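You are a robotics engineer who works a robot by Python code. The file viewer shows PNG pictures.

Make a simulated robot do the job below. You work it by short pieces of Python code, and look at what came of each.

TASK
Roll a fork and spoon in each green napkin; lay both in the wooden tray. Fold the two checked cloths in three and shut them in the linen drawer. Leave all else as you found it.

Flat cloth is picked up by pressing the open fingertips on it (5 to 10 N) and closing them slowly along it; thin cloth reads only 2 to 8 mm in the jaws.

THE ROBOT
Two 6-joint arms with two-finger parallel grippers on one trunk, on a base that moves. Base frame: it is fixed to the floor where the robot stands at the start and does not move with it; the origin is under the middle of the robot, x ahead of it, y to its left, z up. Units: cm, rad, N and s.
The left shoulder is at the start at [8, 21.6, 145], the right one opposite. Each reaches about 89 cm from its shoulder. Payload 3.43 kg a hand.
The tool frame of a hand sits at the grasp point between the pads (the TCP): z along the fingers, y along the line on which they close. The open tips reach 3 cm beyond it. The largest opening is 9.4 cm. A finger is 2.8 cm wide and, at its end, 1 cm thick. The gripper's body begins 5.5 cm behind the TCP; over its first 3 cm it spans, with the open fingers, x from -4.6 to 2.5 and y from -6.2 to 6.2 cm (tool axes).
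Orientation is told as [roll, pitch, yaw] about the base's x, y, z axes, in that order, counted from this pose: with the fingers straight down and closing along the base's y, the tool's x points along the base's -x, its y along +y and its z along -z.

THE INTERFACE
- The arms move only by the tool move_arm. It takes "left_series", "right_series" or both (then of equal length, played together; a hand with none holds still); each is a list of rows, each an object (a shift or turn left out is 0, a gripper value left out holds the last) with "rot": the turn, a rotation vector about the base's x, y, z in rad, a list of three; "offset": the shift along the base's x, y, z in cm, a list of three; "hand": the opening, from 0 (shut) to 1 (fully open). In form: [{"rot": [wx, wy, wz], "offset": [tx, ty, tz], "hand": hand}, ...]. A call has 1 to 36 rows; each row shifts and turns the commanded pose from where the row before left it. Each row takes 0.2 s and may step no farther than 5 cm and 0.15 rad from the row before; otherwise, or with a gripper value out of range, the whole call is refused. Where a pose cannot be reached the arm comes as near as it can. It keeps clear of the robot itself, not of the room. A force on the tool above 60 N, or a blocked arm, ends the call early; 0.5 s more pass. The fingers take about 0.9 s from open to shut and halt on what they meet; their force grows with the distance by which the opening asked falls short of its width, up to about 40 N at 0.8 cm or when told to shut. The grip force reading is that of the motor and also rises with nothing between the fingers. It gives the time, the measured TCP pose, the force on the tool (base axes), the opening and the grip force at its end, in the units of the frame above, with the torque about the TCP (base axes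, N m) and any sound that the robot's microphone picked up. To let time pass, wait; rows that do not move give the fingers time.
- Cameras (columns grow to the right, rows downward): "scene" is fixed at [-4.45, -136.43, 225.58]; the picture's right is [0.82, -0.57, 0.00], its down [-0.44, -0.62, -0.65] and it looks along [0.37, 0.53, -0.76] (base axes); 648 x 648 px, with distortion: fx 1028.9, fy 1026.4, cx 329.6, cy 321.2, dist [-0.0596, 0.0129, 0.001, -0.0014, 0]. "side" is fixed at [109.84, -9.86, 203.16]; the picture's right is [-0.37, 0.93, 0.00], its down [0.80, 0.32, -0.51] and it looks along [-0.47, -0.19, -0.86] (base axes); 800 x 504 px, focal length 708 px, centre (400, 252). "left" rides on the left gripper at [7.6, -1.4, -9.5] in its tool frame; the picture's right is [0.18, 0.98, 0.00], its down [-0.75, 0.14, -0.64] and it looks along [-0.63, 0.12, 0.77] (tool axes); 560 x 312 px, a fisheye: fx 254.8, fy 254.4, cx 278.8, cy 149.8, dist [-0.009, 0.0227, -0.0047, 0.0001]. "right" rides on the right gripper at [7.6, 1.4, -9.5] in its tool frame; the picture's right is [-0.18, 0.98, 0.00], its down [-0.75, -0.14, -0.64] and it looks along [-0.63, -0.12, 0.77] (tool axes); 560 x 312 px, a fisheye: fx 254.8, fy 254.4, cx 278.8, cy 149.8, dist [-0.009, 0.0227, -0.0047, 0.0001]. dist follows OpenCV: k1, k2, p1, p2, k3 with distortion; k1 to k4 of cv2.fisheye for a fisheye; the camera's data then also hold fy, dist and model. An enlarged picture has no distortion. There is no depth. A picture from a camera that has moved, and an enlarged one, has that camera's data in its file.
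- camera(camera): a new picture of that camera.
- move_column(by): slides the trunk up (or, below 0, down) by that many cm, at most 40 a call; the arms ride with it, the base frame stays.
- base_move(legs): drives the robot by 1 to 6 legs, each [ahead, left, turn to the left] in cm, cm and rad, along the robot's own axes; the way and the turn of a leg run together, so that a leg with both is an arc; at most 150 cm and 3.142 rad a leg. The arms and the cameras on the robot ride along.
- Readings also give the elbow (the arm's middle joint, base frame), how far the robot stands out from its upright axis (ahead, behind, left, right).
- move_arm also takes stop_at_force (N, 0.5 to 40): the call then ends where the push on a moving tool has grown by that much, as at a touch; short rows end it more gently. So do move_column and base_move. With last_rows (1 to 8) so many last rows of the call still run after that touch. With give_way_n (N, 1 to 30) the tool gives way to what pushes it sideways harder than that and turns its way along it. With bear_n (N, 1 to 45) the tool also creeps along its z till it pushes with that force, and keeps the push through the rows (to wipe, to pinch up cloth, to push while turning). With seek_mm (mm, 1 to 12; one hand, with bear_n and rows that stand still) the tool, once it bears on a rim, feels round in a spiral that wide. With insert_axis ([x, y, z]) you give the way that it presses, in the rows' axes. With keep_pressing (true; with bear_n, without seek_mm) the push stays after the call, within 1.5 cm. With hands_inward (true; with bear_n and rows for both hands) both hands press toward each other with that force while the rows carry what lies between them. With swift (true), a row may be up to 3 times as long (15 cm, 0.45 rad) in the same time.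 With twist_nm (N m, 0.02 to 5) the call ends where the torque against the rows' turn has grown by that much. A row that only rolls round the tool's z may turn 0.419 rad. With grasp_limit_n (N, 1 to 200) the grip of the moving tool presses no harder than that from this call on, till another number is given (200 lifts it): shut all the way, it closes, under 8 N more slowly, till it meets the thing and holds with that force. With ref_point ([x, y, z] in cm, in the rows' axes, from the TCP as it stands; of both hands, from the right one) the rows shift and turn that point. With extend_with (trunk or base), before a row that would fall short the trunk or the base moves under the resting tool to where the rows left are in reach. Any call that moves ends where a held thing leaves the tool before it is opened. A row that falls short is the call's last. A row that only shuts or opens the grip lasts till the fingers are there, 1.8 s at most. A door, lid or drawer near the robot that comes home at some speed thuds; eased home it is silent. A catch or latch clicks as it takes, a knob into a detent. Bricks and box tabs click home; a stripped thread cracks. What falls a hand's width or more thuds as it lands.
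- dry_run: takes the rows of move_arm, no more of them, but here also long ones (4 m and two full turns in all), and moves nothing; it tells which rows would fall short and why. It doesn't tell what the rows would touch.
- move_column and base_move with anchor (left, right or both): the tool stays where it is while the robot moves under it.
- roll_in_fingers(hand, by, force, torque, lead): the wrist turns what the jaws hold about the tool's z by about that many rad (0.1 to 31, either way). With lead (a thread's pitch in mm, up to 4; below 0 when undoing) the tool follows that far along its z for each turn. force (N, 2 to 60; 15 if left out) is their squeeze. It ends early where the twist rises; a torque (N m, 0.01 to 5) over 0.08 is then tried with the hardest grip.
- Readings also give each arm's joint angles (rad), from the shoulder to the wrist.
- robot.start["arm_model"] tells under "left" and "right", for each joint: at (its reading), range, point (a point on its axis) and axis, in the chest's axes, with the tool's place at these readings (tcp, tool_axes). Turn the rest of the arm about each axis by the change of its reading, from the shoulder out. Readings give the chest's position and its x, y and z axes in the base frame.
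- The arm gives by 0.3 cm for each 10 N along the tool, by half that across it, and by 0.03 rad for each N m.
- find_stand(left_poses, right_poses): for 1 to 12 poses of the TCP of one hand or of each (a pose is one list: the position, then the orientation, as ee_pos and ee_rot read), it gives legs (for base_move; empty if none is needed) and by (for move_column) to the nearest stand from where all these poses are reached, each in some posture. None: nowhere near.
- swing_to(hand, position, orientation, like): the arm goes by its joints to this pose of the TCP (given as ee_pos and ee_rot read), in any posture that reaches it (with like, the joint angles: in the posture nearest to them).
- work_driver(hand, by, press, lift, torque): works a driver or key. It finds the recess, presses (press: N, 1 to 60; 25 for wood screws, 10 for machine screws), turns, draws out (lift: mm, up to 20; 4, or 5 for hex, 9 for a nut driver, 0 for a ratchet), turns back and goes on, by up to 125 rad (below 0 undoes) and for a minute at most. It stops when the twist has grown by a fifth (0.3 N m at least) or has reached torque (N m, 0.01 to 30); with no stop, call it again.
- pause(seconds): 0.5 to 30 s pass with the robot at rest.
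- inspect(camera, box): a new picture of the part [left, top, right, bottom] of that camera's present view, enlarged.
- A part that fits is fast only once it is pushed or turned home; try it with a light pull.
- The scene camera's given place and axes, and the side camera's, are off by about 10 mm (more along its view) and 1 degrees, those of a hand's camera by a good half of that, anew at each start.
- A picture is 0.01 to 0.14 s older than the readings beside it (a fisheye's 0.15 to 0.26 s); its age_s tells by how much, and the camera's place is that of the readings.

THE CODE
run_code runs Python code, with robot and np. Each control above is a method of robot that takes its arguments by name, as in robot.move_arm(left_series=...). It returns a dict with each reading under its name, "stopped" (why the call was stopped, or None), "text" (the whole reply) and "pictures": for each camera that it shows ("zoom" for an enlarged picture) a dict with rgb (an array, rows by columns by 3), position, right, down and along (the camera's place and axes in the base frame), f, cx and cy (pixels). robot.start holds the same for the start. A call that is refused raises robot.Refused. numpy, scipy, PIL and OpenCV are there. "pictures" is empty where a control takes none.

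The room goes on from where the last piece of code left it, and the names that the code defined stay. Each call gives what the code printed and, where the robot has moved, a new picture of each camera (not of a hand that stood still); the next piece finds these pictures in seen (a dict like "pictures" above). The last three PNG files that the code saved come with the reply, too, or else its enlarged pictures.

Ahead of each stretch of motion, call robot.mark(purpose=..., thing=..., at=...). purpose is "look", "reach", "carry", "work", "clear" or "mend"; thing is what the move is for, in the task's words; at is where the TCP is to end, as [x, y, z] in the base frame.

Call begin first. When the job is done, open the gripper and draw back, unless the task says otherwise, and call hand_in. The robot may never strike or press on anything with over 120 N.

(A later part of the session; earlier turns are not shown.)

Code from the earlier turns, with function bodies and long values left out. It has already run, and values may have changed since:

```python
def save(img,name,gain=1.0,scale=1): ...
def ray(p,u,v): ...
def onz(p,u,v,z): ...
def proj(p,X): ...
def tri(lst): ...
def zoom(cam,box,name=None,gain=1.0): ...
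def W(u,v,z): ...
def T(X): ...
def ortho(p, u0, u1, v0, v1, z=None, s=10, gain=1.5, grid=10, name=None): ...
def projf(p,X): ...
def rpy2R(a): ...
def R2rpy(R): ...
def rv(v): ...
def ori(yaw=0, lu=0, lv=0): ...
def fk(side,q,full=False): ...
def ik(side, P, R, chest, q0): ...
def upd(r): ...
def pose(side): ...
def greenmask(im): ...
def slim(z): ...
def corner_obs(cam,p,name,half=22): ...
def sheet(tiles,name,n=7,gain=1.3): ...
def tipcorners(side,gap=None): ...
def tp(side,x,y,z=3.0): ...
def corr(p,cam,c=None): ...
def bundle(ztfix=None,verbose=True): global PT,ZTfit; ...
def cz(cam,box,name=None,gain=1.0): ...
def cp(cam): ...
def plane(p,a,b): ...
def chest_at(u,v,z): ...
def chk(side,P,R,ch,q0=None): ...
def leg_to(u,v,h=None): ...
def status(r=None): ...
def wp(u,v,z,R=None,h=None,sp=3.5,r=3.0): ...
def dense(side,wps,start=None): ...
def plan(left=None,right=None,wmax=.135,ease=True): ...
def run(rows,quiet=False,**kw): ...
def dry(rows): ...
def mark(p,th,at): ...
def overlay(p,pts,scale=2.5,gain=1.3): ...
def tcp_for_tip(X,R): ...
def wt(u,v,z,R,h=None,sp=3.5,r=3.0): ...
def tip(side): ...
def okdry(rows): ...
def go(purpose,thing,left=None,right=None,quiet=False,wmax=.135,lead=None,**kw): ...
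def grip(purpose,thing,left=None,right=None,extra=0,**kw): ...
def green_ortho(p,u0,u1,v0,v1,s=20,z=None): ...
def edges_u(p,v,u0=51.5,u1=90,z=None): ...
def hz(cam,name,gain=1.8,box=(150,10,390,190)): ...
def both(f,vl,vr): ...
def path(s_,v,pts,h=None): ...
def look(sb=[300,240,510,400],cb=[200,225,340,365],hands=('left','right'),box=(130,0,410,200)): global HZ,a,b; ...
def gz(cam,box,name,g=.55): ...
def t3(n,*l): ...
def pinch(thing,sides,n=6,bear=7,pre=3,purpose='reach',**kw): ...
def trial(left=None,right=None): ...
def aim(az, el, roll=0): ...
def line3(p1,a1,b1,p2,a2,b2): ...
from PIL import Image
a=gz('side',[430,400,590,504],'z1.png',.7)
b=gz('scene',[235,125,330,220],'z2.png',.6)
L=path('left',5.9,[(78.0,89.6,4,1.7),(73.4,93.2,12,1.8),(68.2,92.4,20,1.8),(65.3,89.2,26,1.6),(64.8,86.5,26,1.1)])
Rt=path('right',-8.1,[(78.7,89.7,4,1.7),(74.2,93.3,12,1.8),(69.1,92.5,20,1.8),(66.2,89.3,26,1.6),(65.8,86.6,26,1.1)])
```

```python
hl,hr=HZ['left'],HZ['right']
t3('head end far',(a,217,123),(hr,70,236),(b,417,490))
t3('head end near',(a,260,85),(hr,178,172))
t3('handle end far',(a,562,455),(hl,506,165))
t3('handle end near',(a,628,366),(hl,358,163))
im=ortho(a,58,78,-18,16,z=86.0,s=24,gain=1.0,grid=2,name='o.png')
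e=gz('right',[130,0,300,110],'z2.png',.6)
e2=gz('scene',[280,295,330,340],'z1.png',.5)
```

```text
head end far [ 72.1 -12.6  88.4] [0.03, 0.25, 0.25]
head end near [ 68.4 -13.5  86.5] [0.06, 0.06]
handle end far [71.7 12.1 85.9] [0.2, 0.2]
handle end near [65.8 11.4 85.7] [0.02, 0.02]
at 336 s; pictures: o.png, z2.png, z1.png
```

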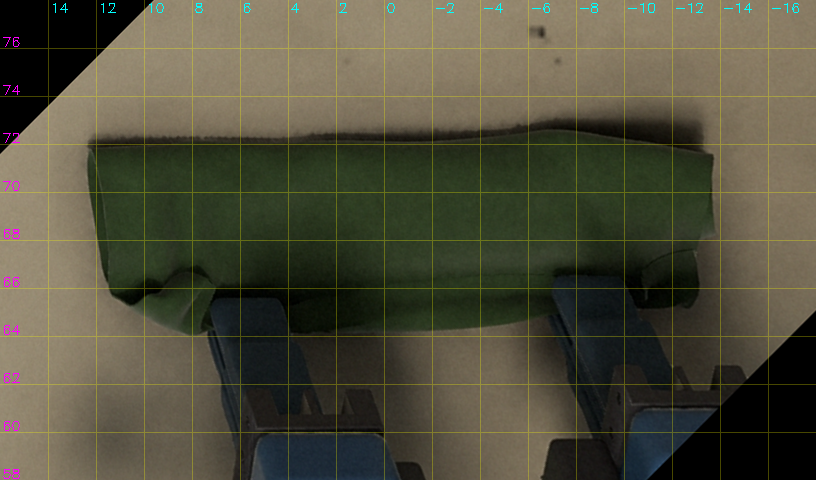

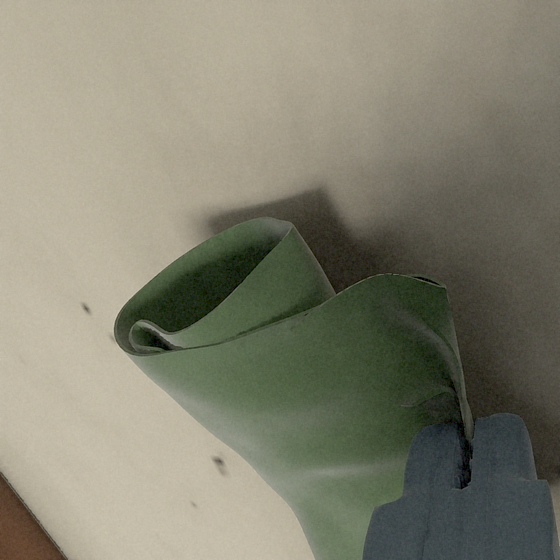

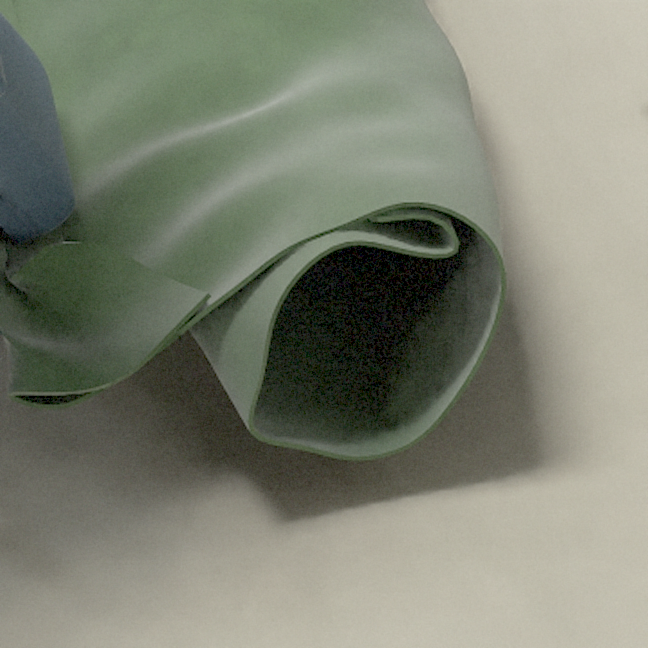

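```python
r=grip('work','green napkin',left=.17,right=.17,quiet=True)
L=path('left',5.9,[(64.2,85.95,20,1.0),(60.8,85.7,8,1.3),(60.3,88.6,4,1.8,.25)])
Rt=path('right',-8.1,[(65.2,85.95,20,1.0),(61.8,85.7,8,1.3),(61.3,88.6,4,1.8,.25)])
for w in L+Rt: w['r']=.7
L+=[wt(64,3,91,ori(-90),h=.55,r=2),wt(69.4,-1.3,90.5,ori(-90),h=.72)]
Rt+=[wt(62,-14,91,ori(90),h=.3,r=2),wt(64,-24,92,ori(90),h=.34)]
print(trial(L,Rt))
r=go('reach','green napkin',left=L,right=Rt,lead='left')
look(sb=[310,270,480,420],cb=[235,215,365,345],hands=('left',))
```

```text
(10, 'every row is in reach')
left uvz [69.44 -1.32 93.53] dir [-0.  0. -1.] y [1. 0. 0.] F [-0.1 -0.2 -0.6] gap 6.83 gF 0.0 q [ -32.    9.   95.   -0. -105.  -57.]
right uvz [ 63.98 -23.97  95.08] dir [-0. -0. -1.] y [-1. -0.  0.] F [2.8 0.7 1.3] gap 3.22 gF 0.2 q [   3.   -9.  118.    0. -109.  -93.]
t 339.2 chest [ 26.8  -0.9 145. ] hd -0.418
  | left joints allow a turn about the tool's z of: [1.92, -4.014]
  | right joints allow a turn about the tool's z of: [4.538, -1.396]
at 339 s; pictures: scene, right, left, side, z3.png, z1.png, z2.png
```

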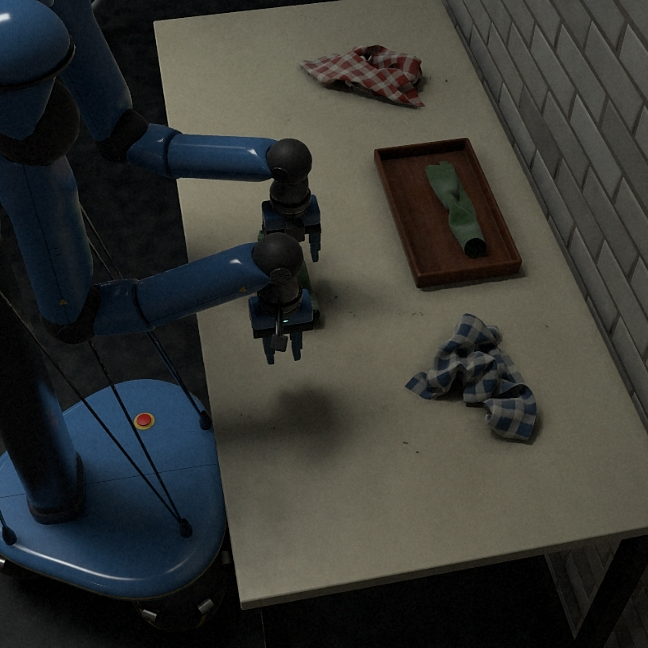

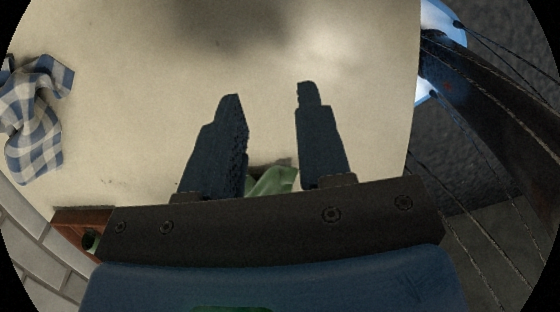

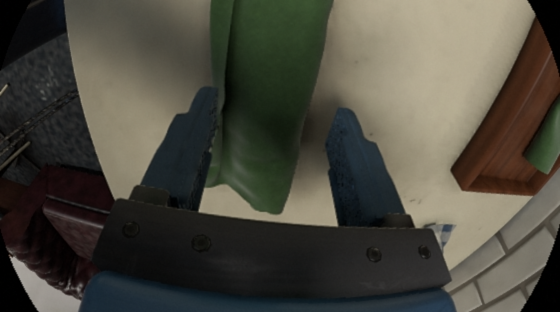

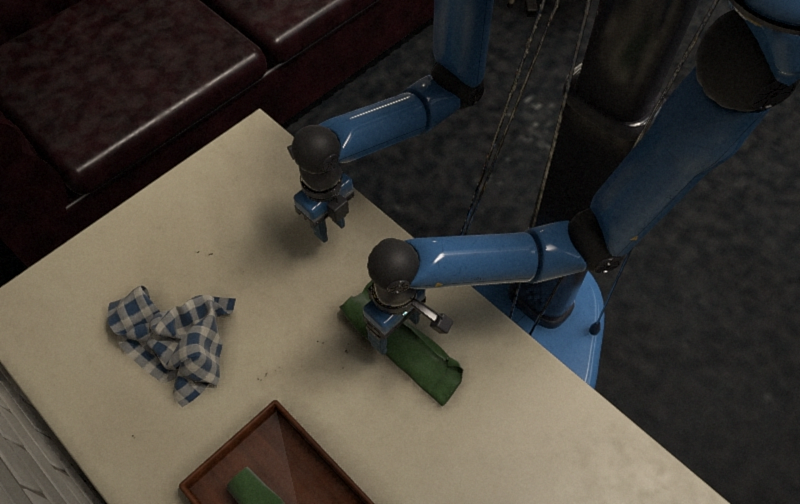

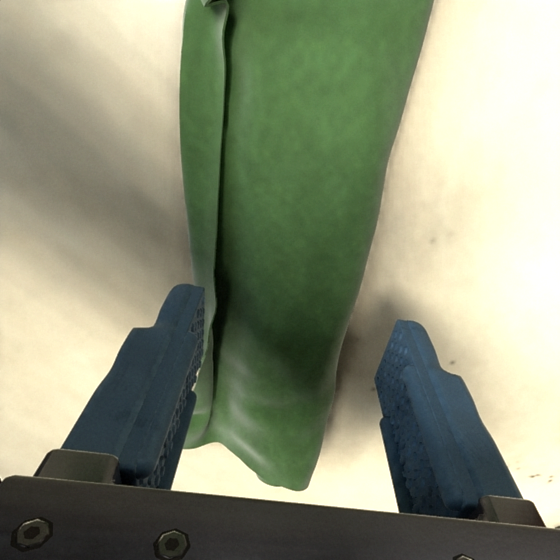

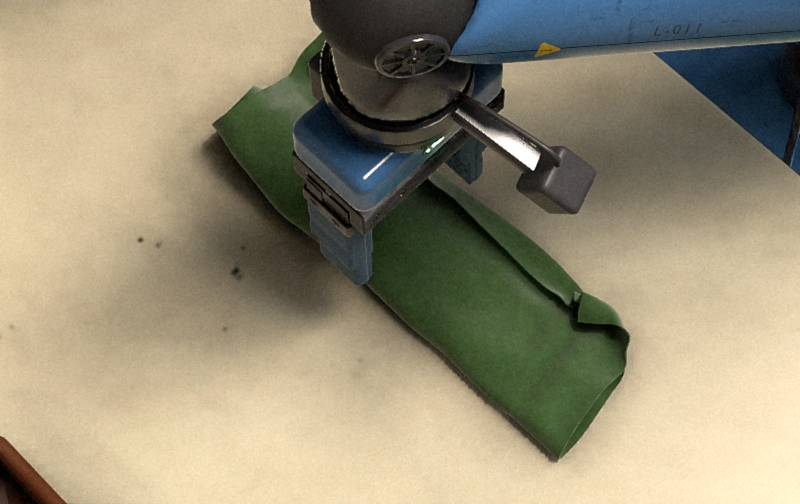

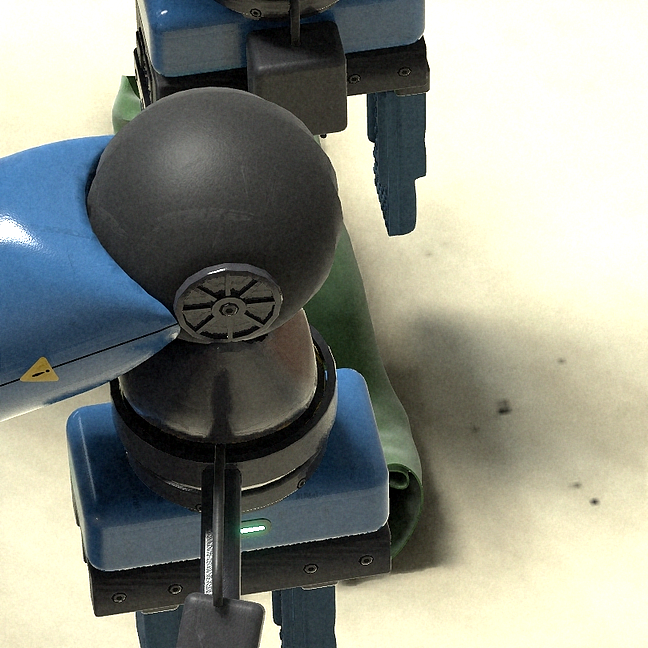

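```python
h=HZ['left']
def edge3(n,p1,pts1,p2,poly2,zs=np.arange(85,89,.03)):
    poly2=np.array(poly2,float)
    for x,y in pts1:
        X=np.array([onz(p1,x,y,z) for z in zs]); q=projf(p2,X)
        A,B=poly2[:-1],poly2[1:]; D=B-A
        t=np.clip(((q[:,None]-A)*D).sum(-1)/(D*D).sum(-1),0,1); e=np.linalg.norm(q[:,None]-A-t[...,None]*D,axis=-1).min(1)
        i=e.argmin(); print(n,T(X[i]).round(2),e[i].round(1))
edge3('hem edge',h,[(224,60),(222,120),(220,180),(217,240)],a,[(432,184),(470,215),(505,252),(540,283),(572,305)])
for x,y in[(181,60),(183,160),(190,260)]: print('tail fold',T(onz(h,x,y,85.4)).round(1))
for x,y in[(420,50),(388,160),(365,270),(340,350)]: print('far side',T(onz(h,x,y,85.9)).round(1))
e=gz('scene',[295,285,335,335],'z1.png',.45)
```

```text
hem edge [65.75  5.65 85.99] 0.0
hem edge [65.74  3.98 85.69] 0.0
hem edge [65.82  2.1  85.99] 0.1
hem edge [65.94  0.13 86.86] 0.0
tail fold [64.3  5.4 85.4]
tail fold [64.3  2.4 85.4]
tail fold [64.6 -1.5 85.4]
far side [71.9  7.1 85.9]
far side [71.9  3.9 85.9]
far side [72.3 -0.4 85.9]
far side [72.2 -4.7 85.9]
at 339 s; pictures: z1.png
```

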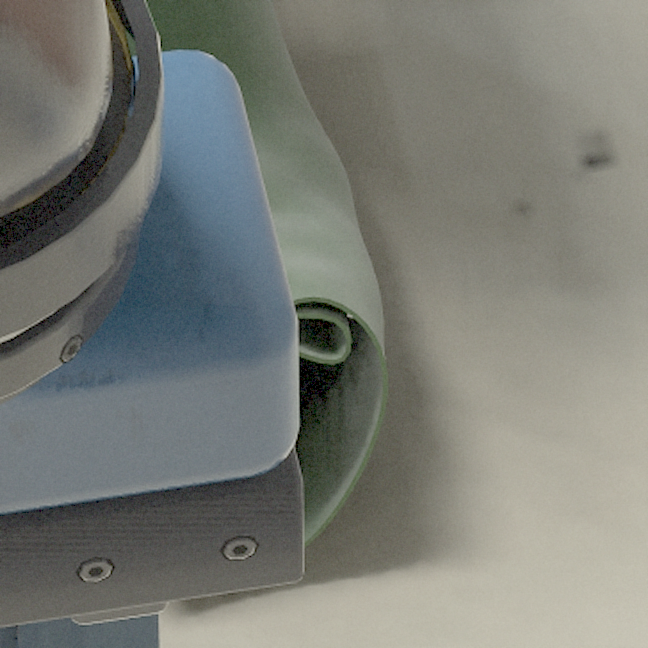

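```python
L=[wt(70.05,-1.3,88.0,ori(-90),h=.6,sp=1.6,r=.5),wt(70.05,-1.3,86.15,ori(-90),h=.6,sp=1.1,r=.3),wt(68.8,-1.3,85.7,ori(-90),h=.95,sp=.6)]
r=go('reach','green napkin',left=L)
look(sb=[310,270,480,420],cb=[235,215,365,345],hands=('left',))
```

```text
left uvz [68.79 -1.28 88.72] dir [ 0. -0. -1.] y [1. 0. 0.] F [1.9 0.5 0.3] gap 8.97 gF 0.0 q [-33.   8.  89.   0. -96. -57.]
right uvz [ 64.   -23.99  95.06] dir [-0. -0. -1.] y [-1. -0.  0.] F [ 1.5 -0.3 -0.7] gap 3.22 gF 0.0 q [   3.   -9.  118.    0. -109.  -93.]
t 340.9 chest [ 26.8  -0.9 145. ] hd -0.418
  | left joints allow a turn about the tool's z of: [1.92, -4.014]
at 341 s; pictures: scene, left, side, z3.png, z1.png, z2.png
```

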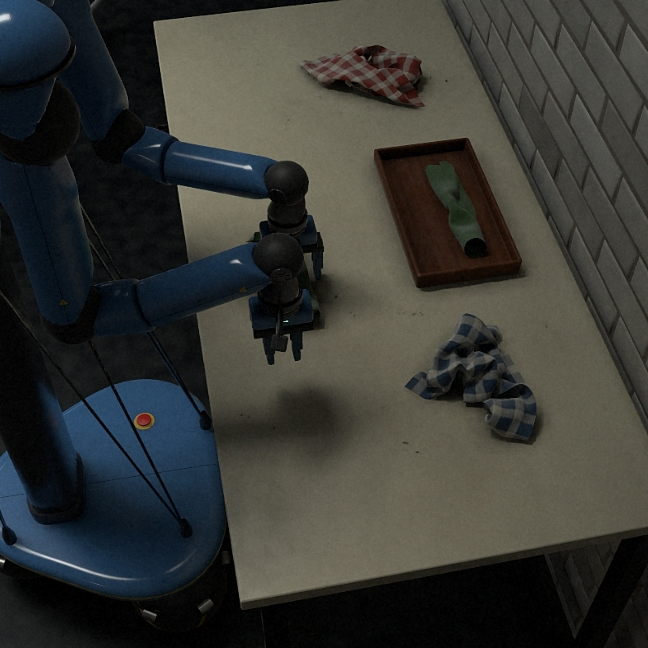

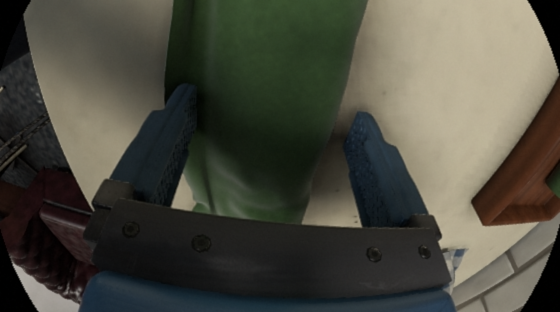

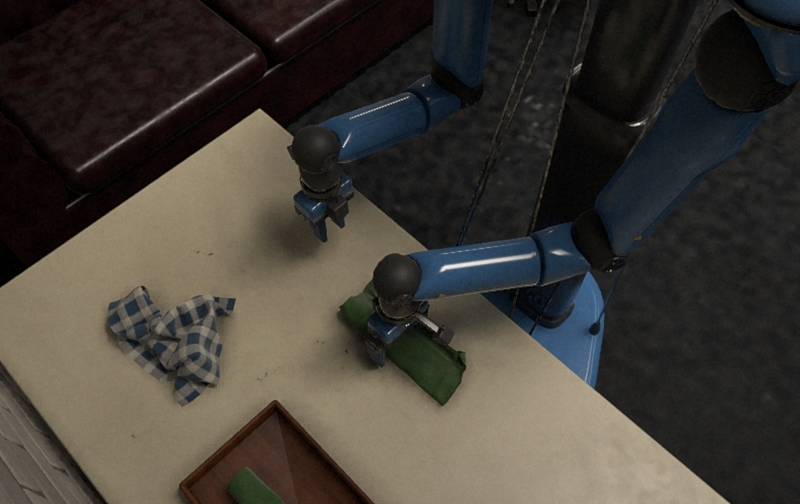

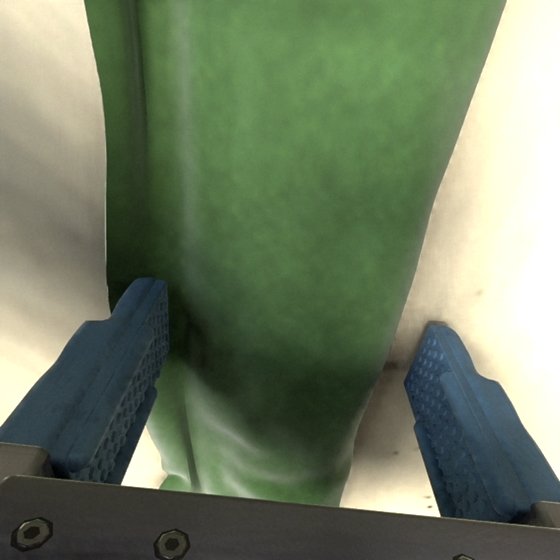

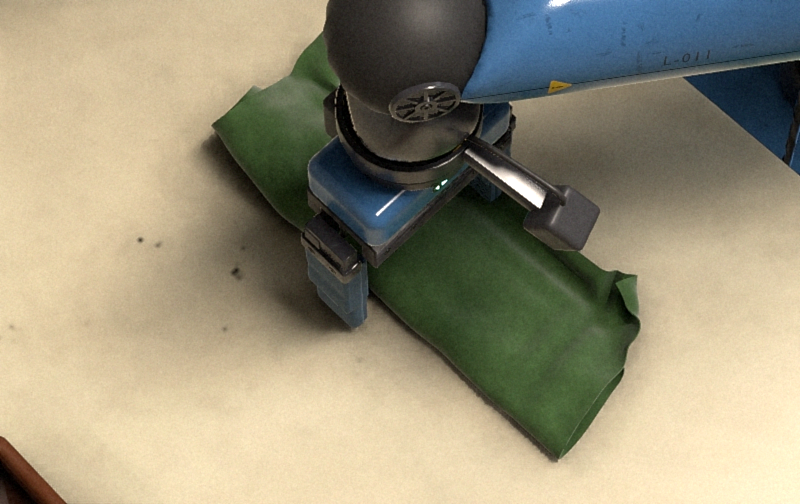

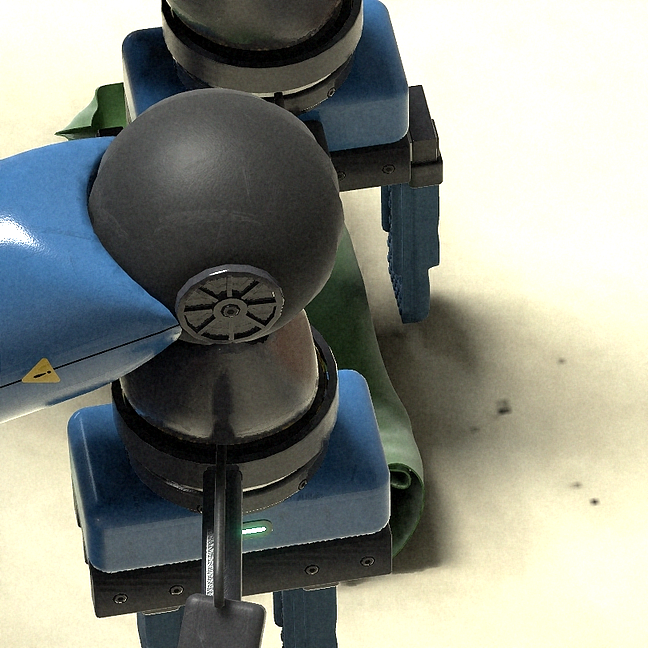

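```python
L=[wt(69.7,-1.3,85.55,ori(-90),h=.68,sp=.6,r=.2),wt(69.8,-1.3,85.42,ori(-90),h=.5,sp=.5)]
r=go('reach','green napkin',left=L,quiet=True,grasp_limit_n=28)
mark('reach','green napkin',pose('left')[0])
r=run({'left':[dict(hand=h_) for h_ in(.37,.24,.12,0)]+[dict(),dict(),dict()]},grasp_limit_n=28)
look(sb=[310,270,480,420],cb=[235,215,365,345],hands=('left',))
```

```text
left uvz [69.81 -1.3  88.39] dir [ 0. -0. -1.] y [1. 0. 0.] F [1.2 0.7 0.9] gap 1.01 gF 23.7 q [-32.   9.  86.   0. -95. -58.]
right uvz [ 64.   -24.    95.06] dir [-0. -0. -1.] y [-1. -0.  0.] F [ 1.3 -0.3 -0.7] gap 3.22 gF 0.1 q [   3.   -9.  118.    0. -109.  -93.]
t 346.0 chest [ 26.8  -0.9 145. ] hd -0.418
  | left_mean force: [1.33, 0.52, 0.45]
  | right_mean force: [1.11, -0.85, -0.66]
  | left joints allow a turn about the tool's z of: [1.92, -4.014]
at 346 s; pictures: scene, left, side, z3.png, z1.png, z2.png
```

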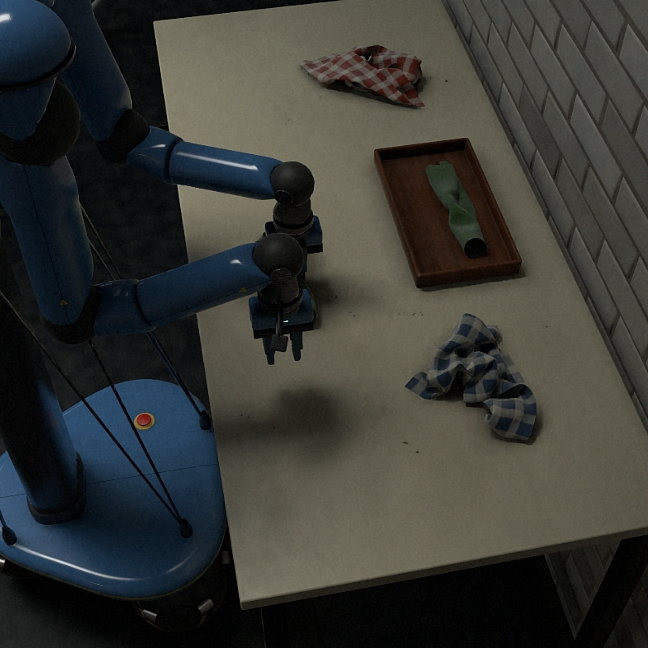

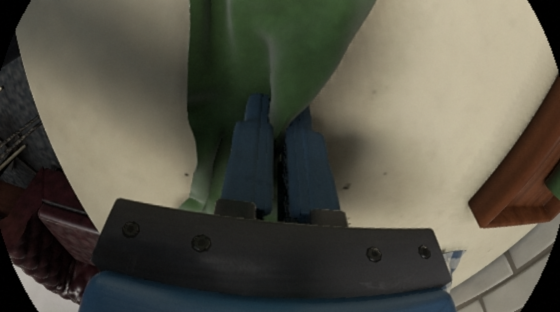

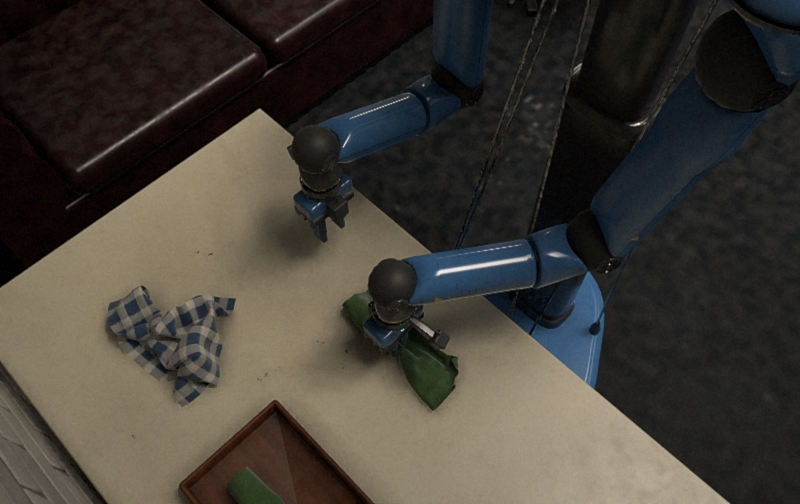

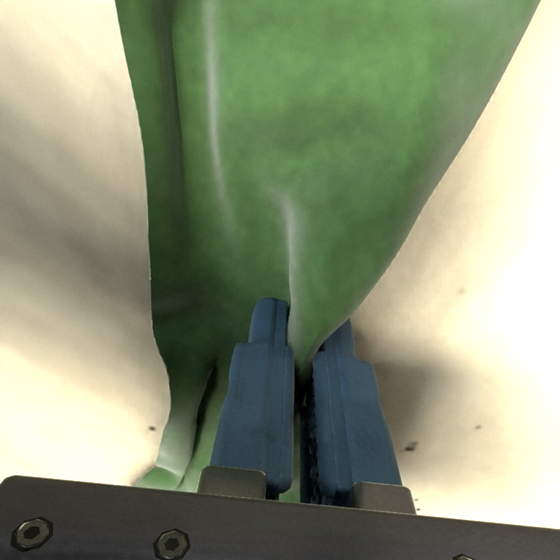

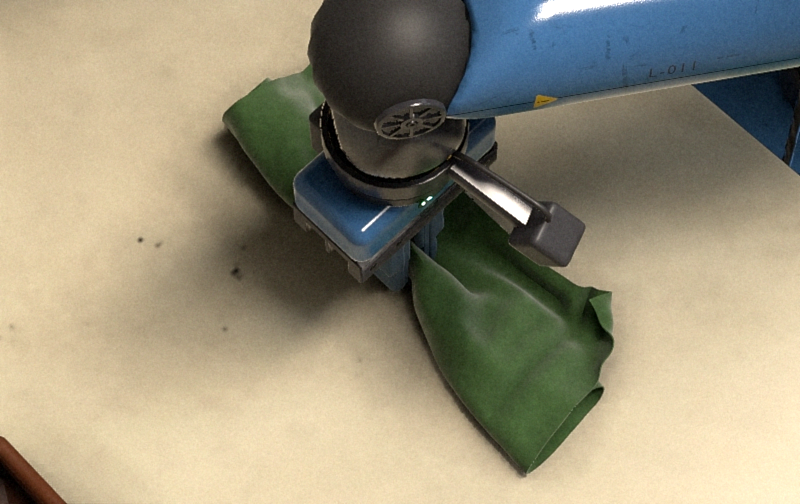

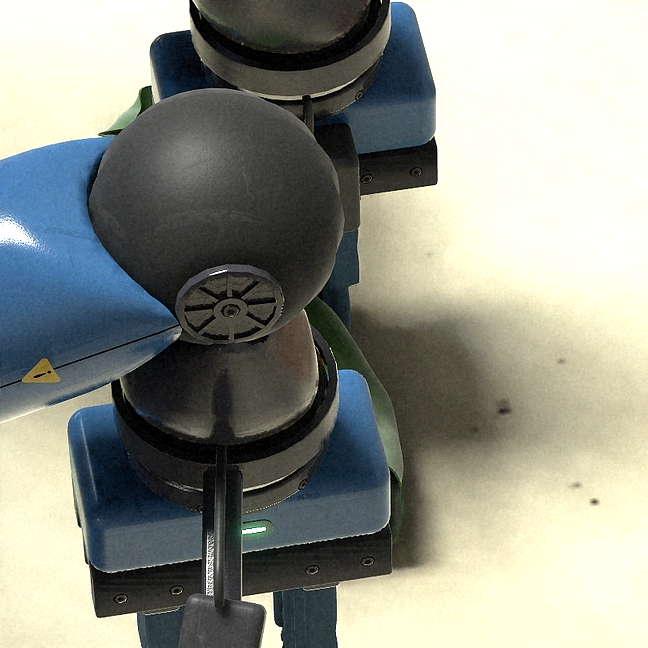

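```python
r=go('carry','green napkin',left=[wt(69.8,-1.3,87.9,ori(-90),sp=.6)])
look(sb=[310,270,480,420],cb=[265,245,355,345],hands=('left',))
e=gz('right',[200,120,340,220],'z2.png',.6)
```

```text
left uvz [69.78 -1.3  90.87] dir [ 0.  0. -1.] y [ 1.   -0.01  0.  ] F [ 1.2  0.1 -0.6] gap 0.83 gF 28.1 q [ -32.    9.   91.   -0. -100.  -58.]
right uvz [ 64.02 -24.    95.05] dir [-0. -0. -1.] y [-1. -0.  0.] F [ 1.3 -0.3 -0.6] gap 3.22 gF 0.0 q [   3.   -9.  118.    0. -109.  -93.]
t 347.7 chest [ 26.8  -0.9 145. ] hd -0.418
  | left joints allow a turn about the tool's z of: [1.92, -4.014]
at 348 s; pictures: scene, left, side, z3.png, z1.png, z2.png
```

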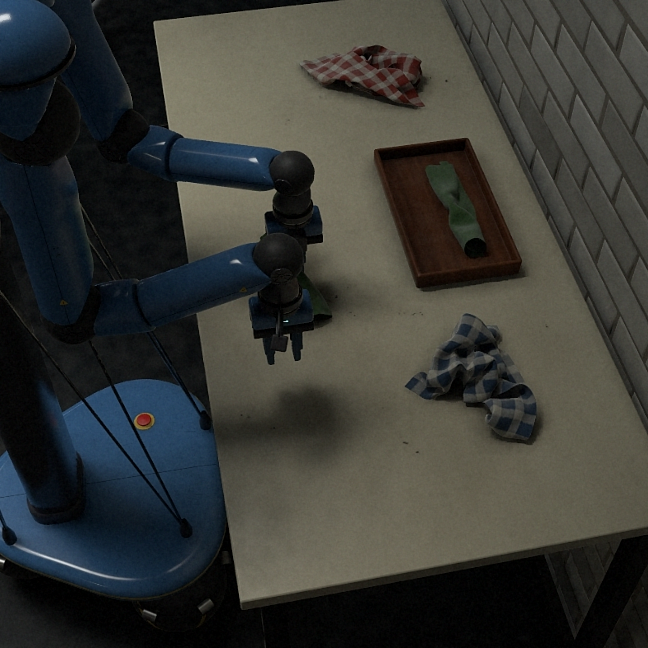

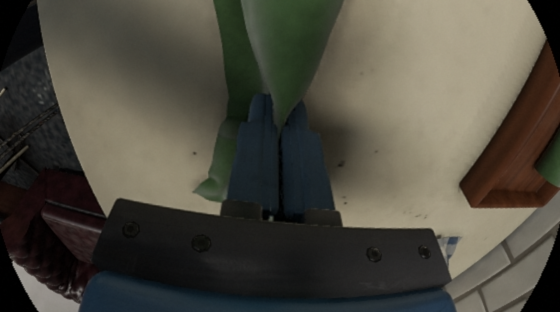

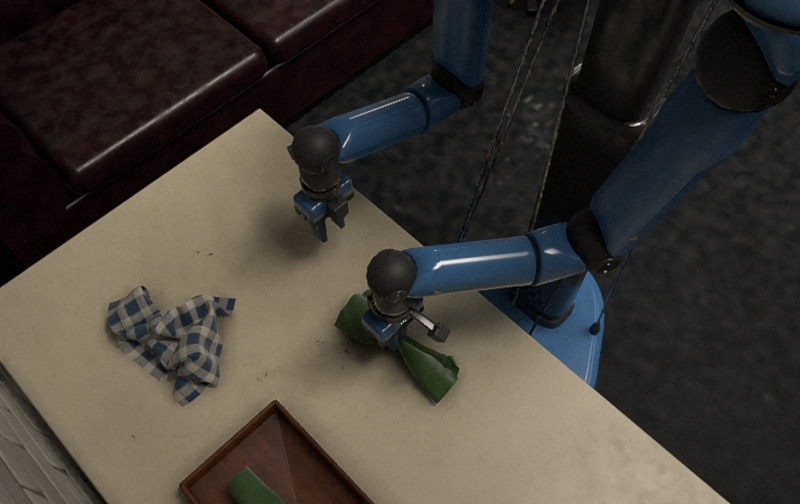

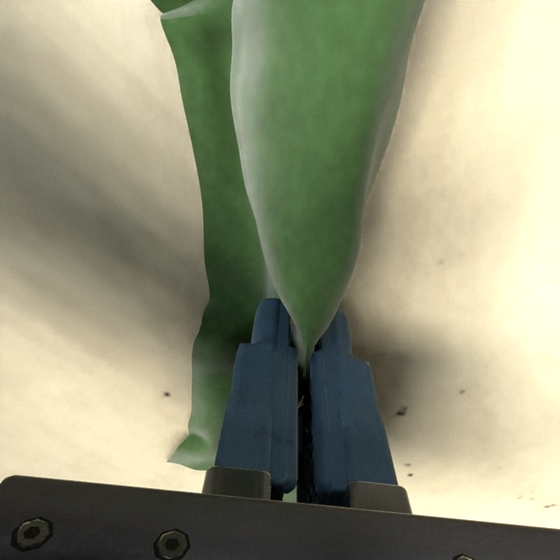

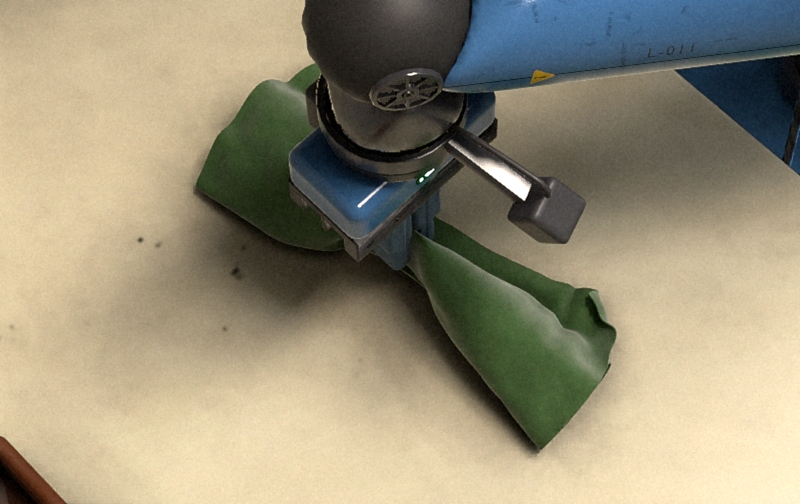

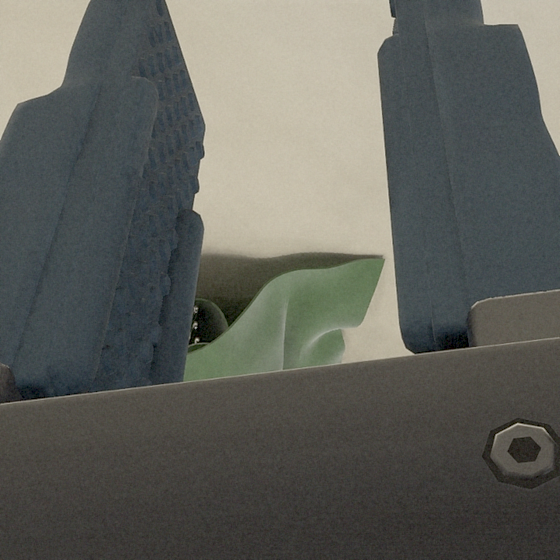

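```python
e1=gz('side',[355,315,445,385],'z1.png',.5)
e2=gz('scene',[290,270,345,330],'z2.png',.45)
e3=gz('left',[190,0,380,150],'z3.png',.6)
```

```text
at 348 s; pictures: z1.png, z2.png, z3.png
```

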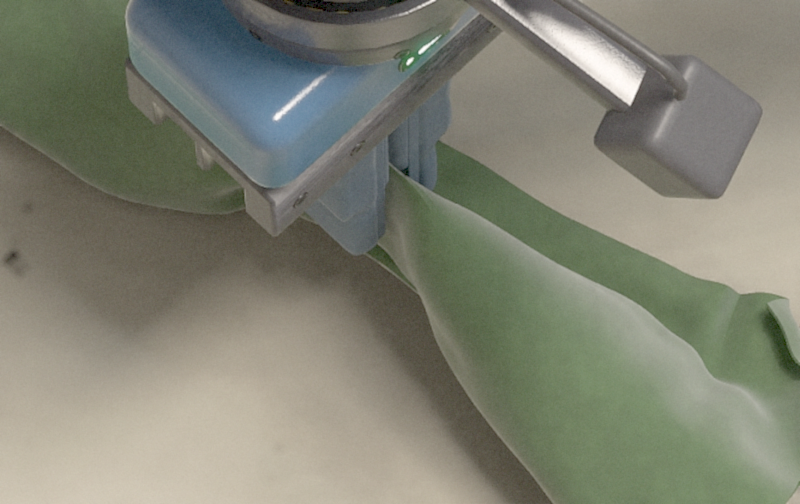

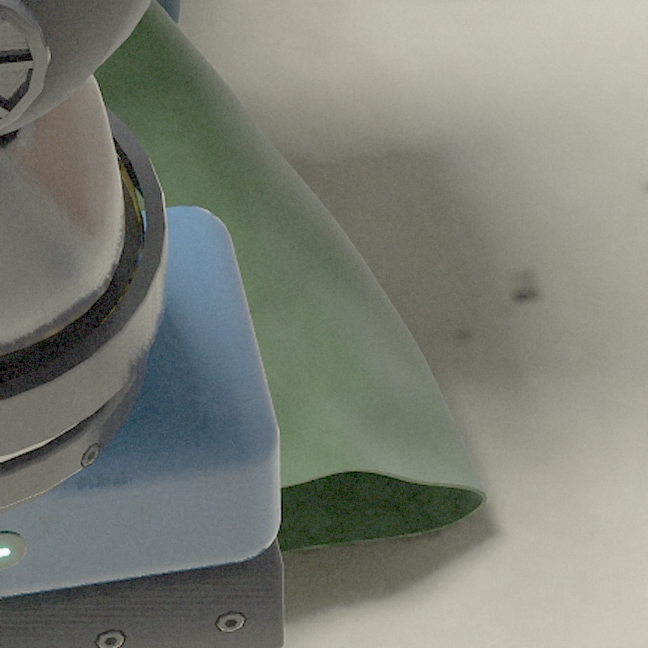

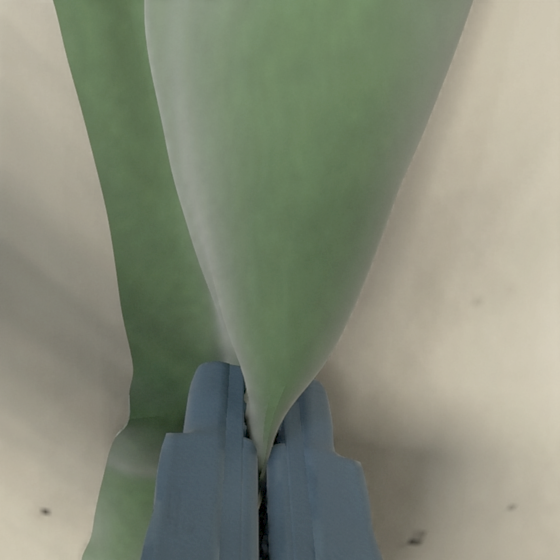

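```python
for lv,uu,vv,zz in[(55,69,-19,90.5),(50,69,-19,89.5)]:
    R=ori(90,0,lv); P=tcp_for_tip(W(uu,vv,zz),R); print(T(P+R@np.array([7.6,1.4,-9.5])).round(1), trial(None,[wt(uu,vv,zz,R,h=.8)]))
```

```text
[ 67.6 -33.6  91.4] (9, 'every row is in reach')
[ 67.6 -33.5  91.7] (8, 'every row is in reach')
at 348 s; pictures: scene, side
```

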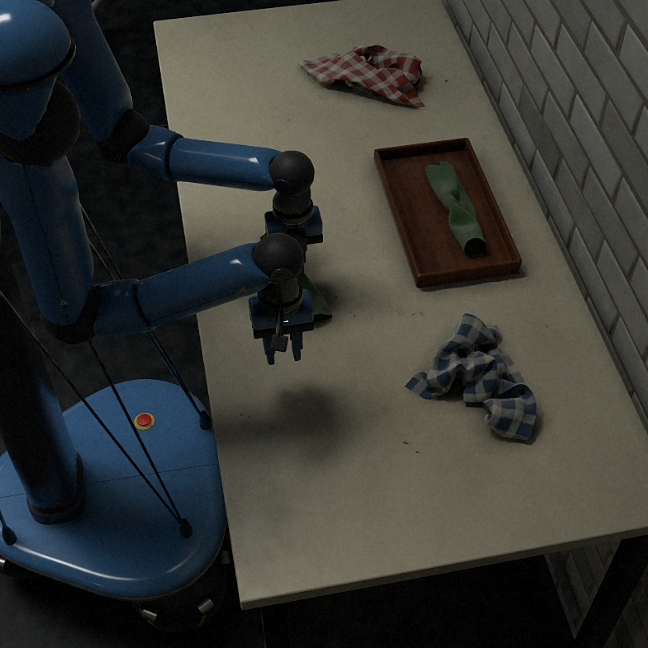

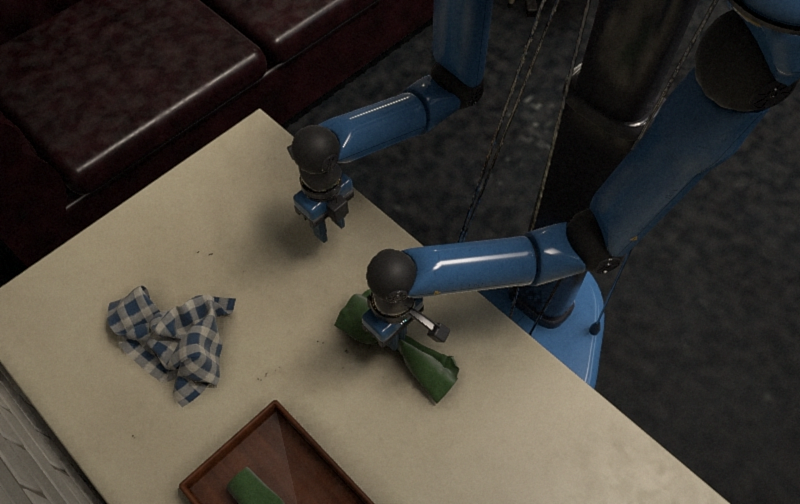

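```python
r=go('look','green napkin',right=[wt(70.5,-16,90.6,ori(90,0,52),h=.9)])
e1=gz('right',[180,10,360,150],'z1.png',.5)
```

```text
left uvz [69.84 -1.33 90.9 ] dir [ 0.  0. -1.] y [ 1.   -0.01  0.  ] F [ 1.3 -0.4  0.5] gap 0.62 gF 38.0 q [ -32.    9.   91.   -0. -100.  -58.]
right uvz [ 70.51 -18.35  92.39] dir [ 0.    0.79 -0.61] y [-1.  0.  0.] F [2.  0.2 2.3] gap 8.42 gF 0.1 q [  18.    4.   86.   51. -104. -102.]
t 350.5 chest [ 26.8  -0.9 145. ] hd -0.418
  | right joints allow a turn about the tool's z of: [4.712, -1.222]
at 351 s; pictures: scene, right, side, z1.png
```

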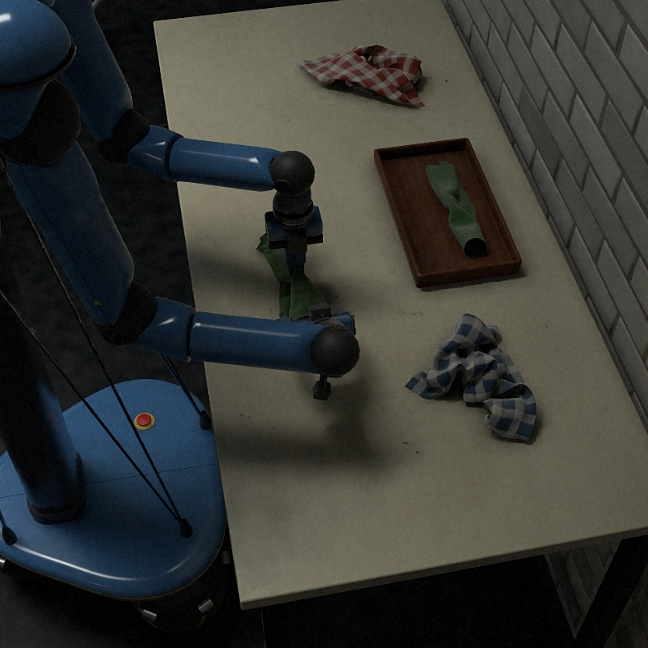

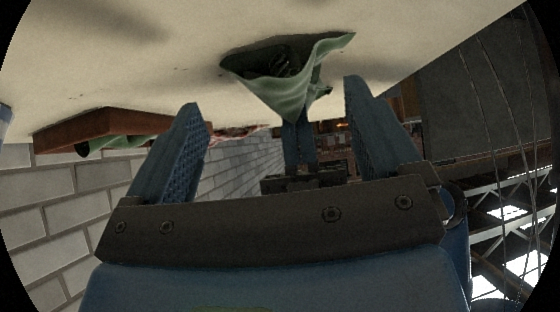

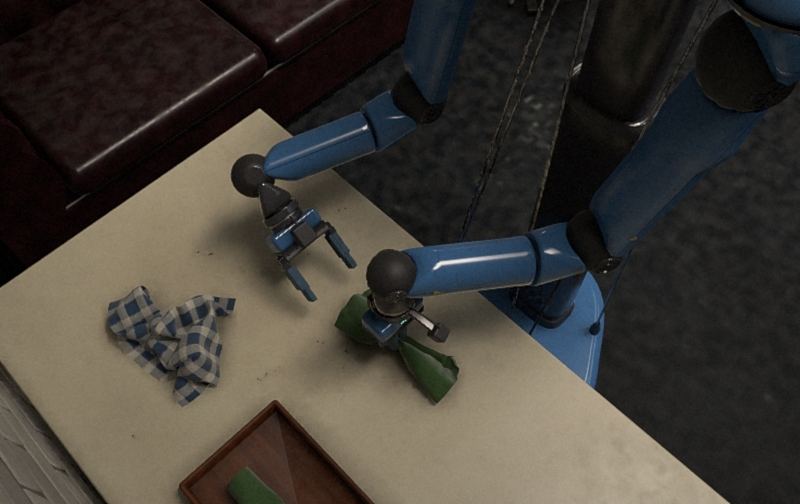

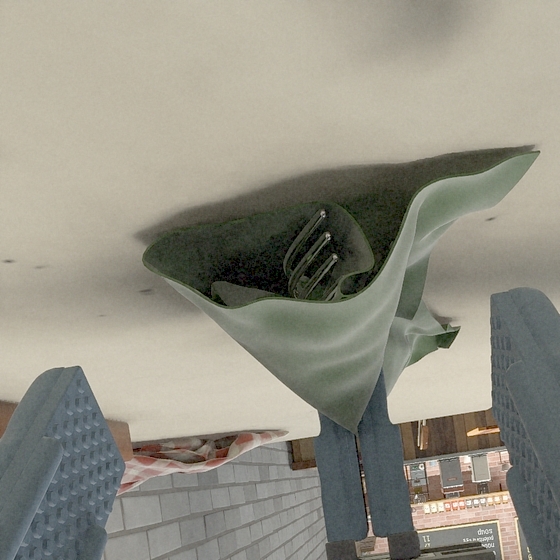

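```python
acc=None
for i in range(6):
    e1=cz('right',[215,25,345,110],None); acc=e1['rgb'].astype(float) if acc is None else acc+e1['rgb']
im=255*((acc/6)/255)**.4
save(im[::-1,::-1],'z1.png',1.0)
Image.open('z1.png').resize((1120,1120)).save('z1.png')
e2=gz('scene',[245,215,345,330],'z2.png',.5)
e3=gz('side',[320,275,480,415],'z3.png',.6)
```

```text
at 358 s; pictures: z1.png, z2.png, z3.png
```

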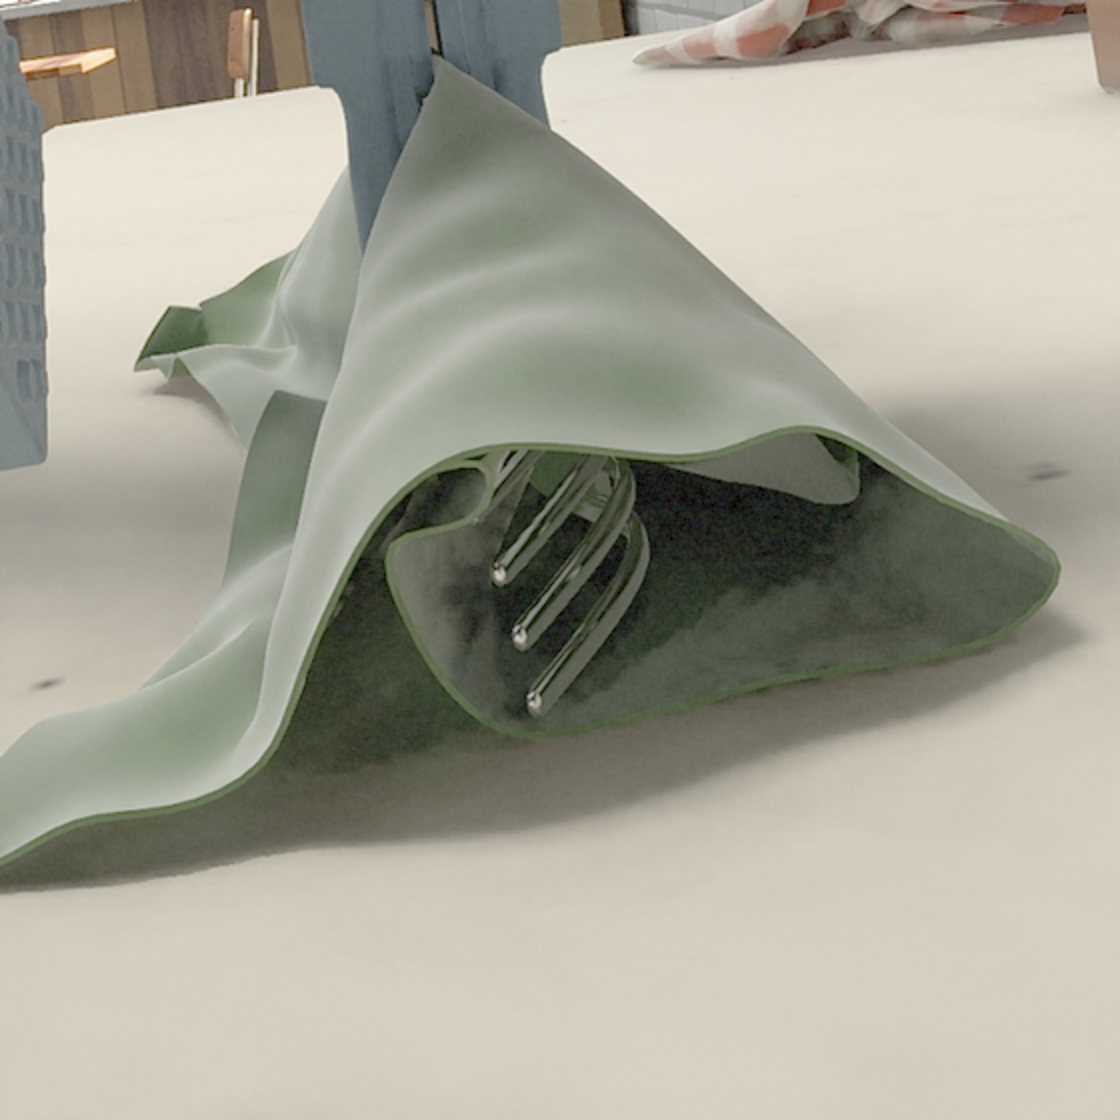

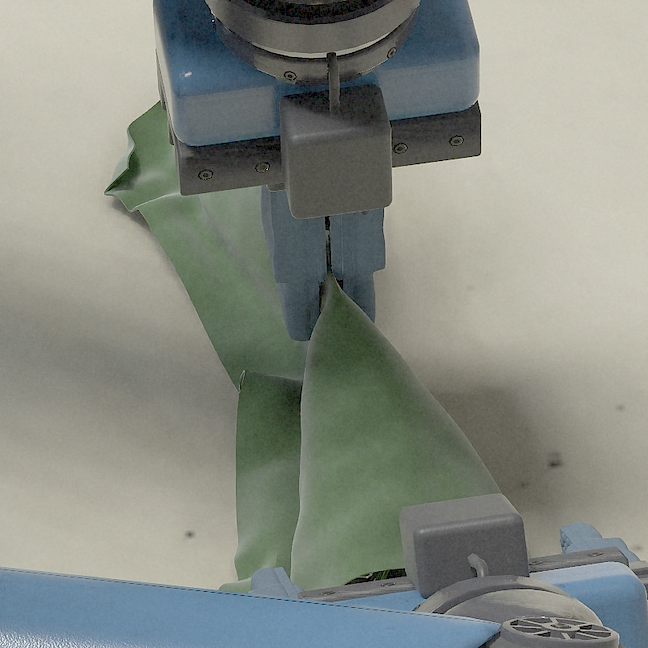

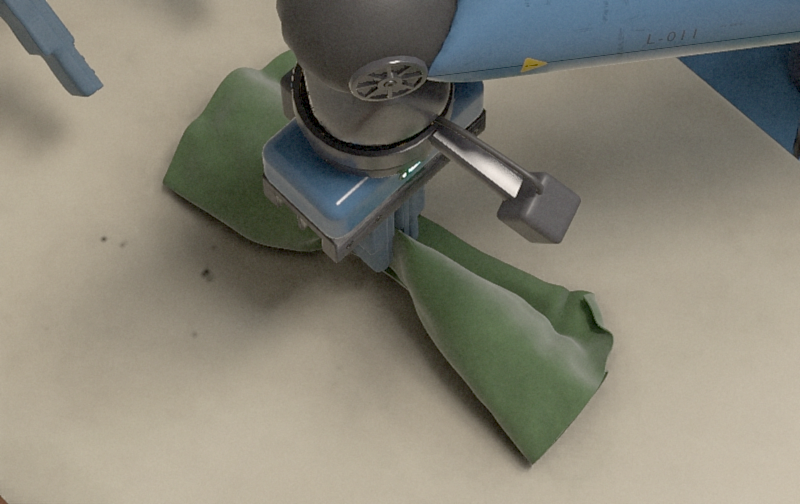

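```python
r=upd(robot.pause(seconds=.5)); status(r)
for z in(85.3,86,87,88): print(z,'bag',T(onz(e3,392,277,z)).round(1))
def atv(p,x,y,v):
    A=T(onz(p,x,y,85.));B=T(onz(p,x,y,90.)); t=(v-A[1])/(B[1]-A[1]); return A+t*(B-A)
f=lambda x,y:(559.5-x/2,559.5-y/2)
for n,x,y,v in[('tine1',535,705,-11),('tine2',520,637,-11),('tine3',500,575,-11),('far fold',1058,568,-12.8),('bottom',540,738,-13.3),('top',600,448,-13),('near',388,560,-13.3),('tail',0,862,-13),('inner hem',855,495,-11.5),('apex',436,55,-2.7)]:
    print(n,atv(e1,*f(x,y),v).round(1))
print('far fold side',[T(onz(e3,164,183,z)).round(1) for z in(86,87)])
```

```text
left uvz [69.84 -1.33 90.9 ] dir [ 0.  0. -1.] y [ 1.   -0.01  0.  ] F [ 1.2 -0.3  0.6] gap 0.62 gF 37.8 q [ -32.    9.   91.   -0. -100.  -58.]
right uvz [ 70.5  -18.34  92.44] dir [ 0.    0.79 -0.61] y [-1.  0.  0.] F [1.8 0.7 1.3] gap 8.42 gF 0.0 q [  18.    4.   86.   50. -104. -102.]
t 360.7 chest [ 26.8  -0.9 145. ] hd -0.418
  | left_mean force: [0.97, -0.78, 0.66]
  | right_mean force: [1.92, -0.03, 1.32]
85.3 bag [70.1 -0.2 85.3]
86 bag [70.4  0.1 86. ]
87 bag [70.6  0.4 87. ]
88 bag [70.9  0.7 88. ]
tine1 [ 69.5 -11.   85. ]
tine2 [ 69.4 -11.   85.7]
tine3 [ 69.3 -11.   86.3]
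far fold [ 74.3 -12.8  86.1]
bottom [ 69.4 -13.3  85.6]
top [ 70.3 -13.   87.9]
near [ 68.3 -13.3  87.4]
tail [ 64.7 -13.   85.4]
inner hem [ 72.9 -11.5  86.6]
apex [69.8 -2.7 91. ]
far fold side [array([ 74.9, -11.5,  86. ]), array([ 75.1, -11.1,  87. ])]
at 361 s; pictures: scene, side
```

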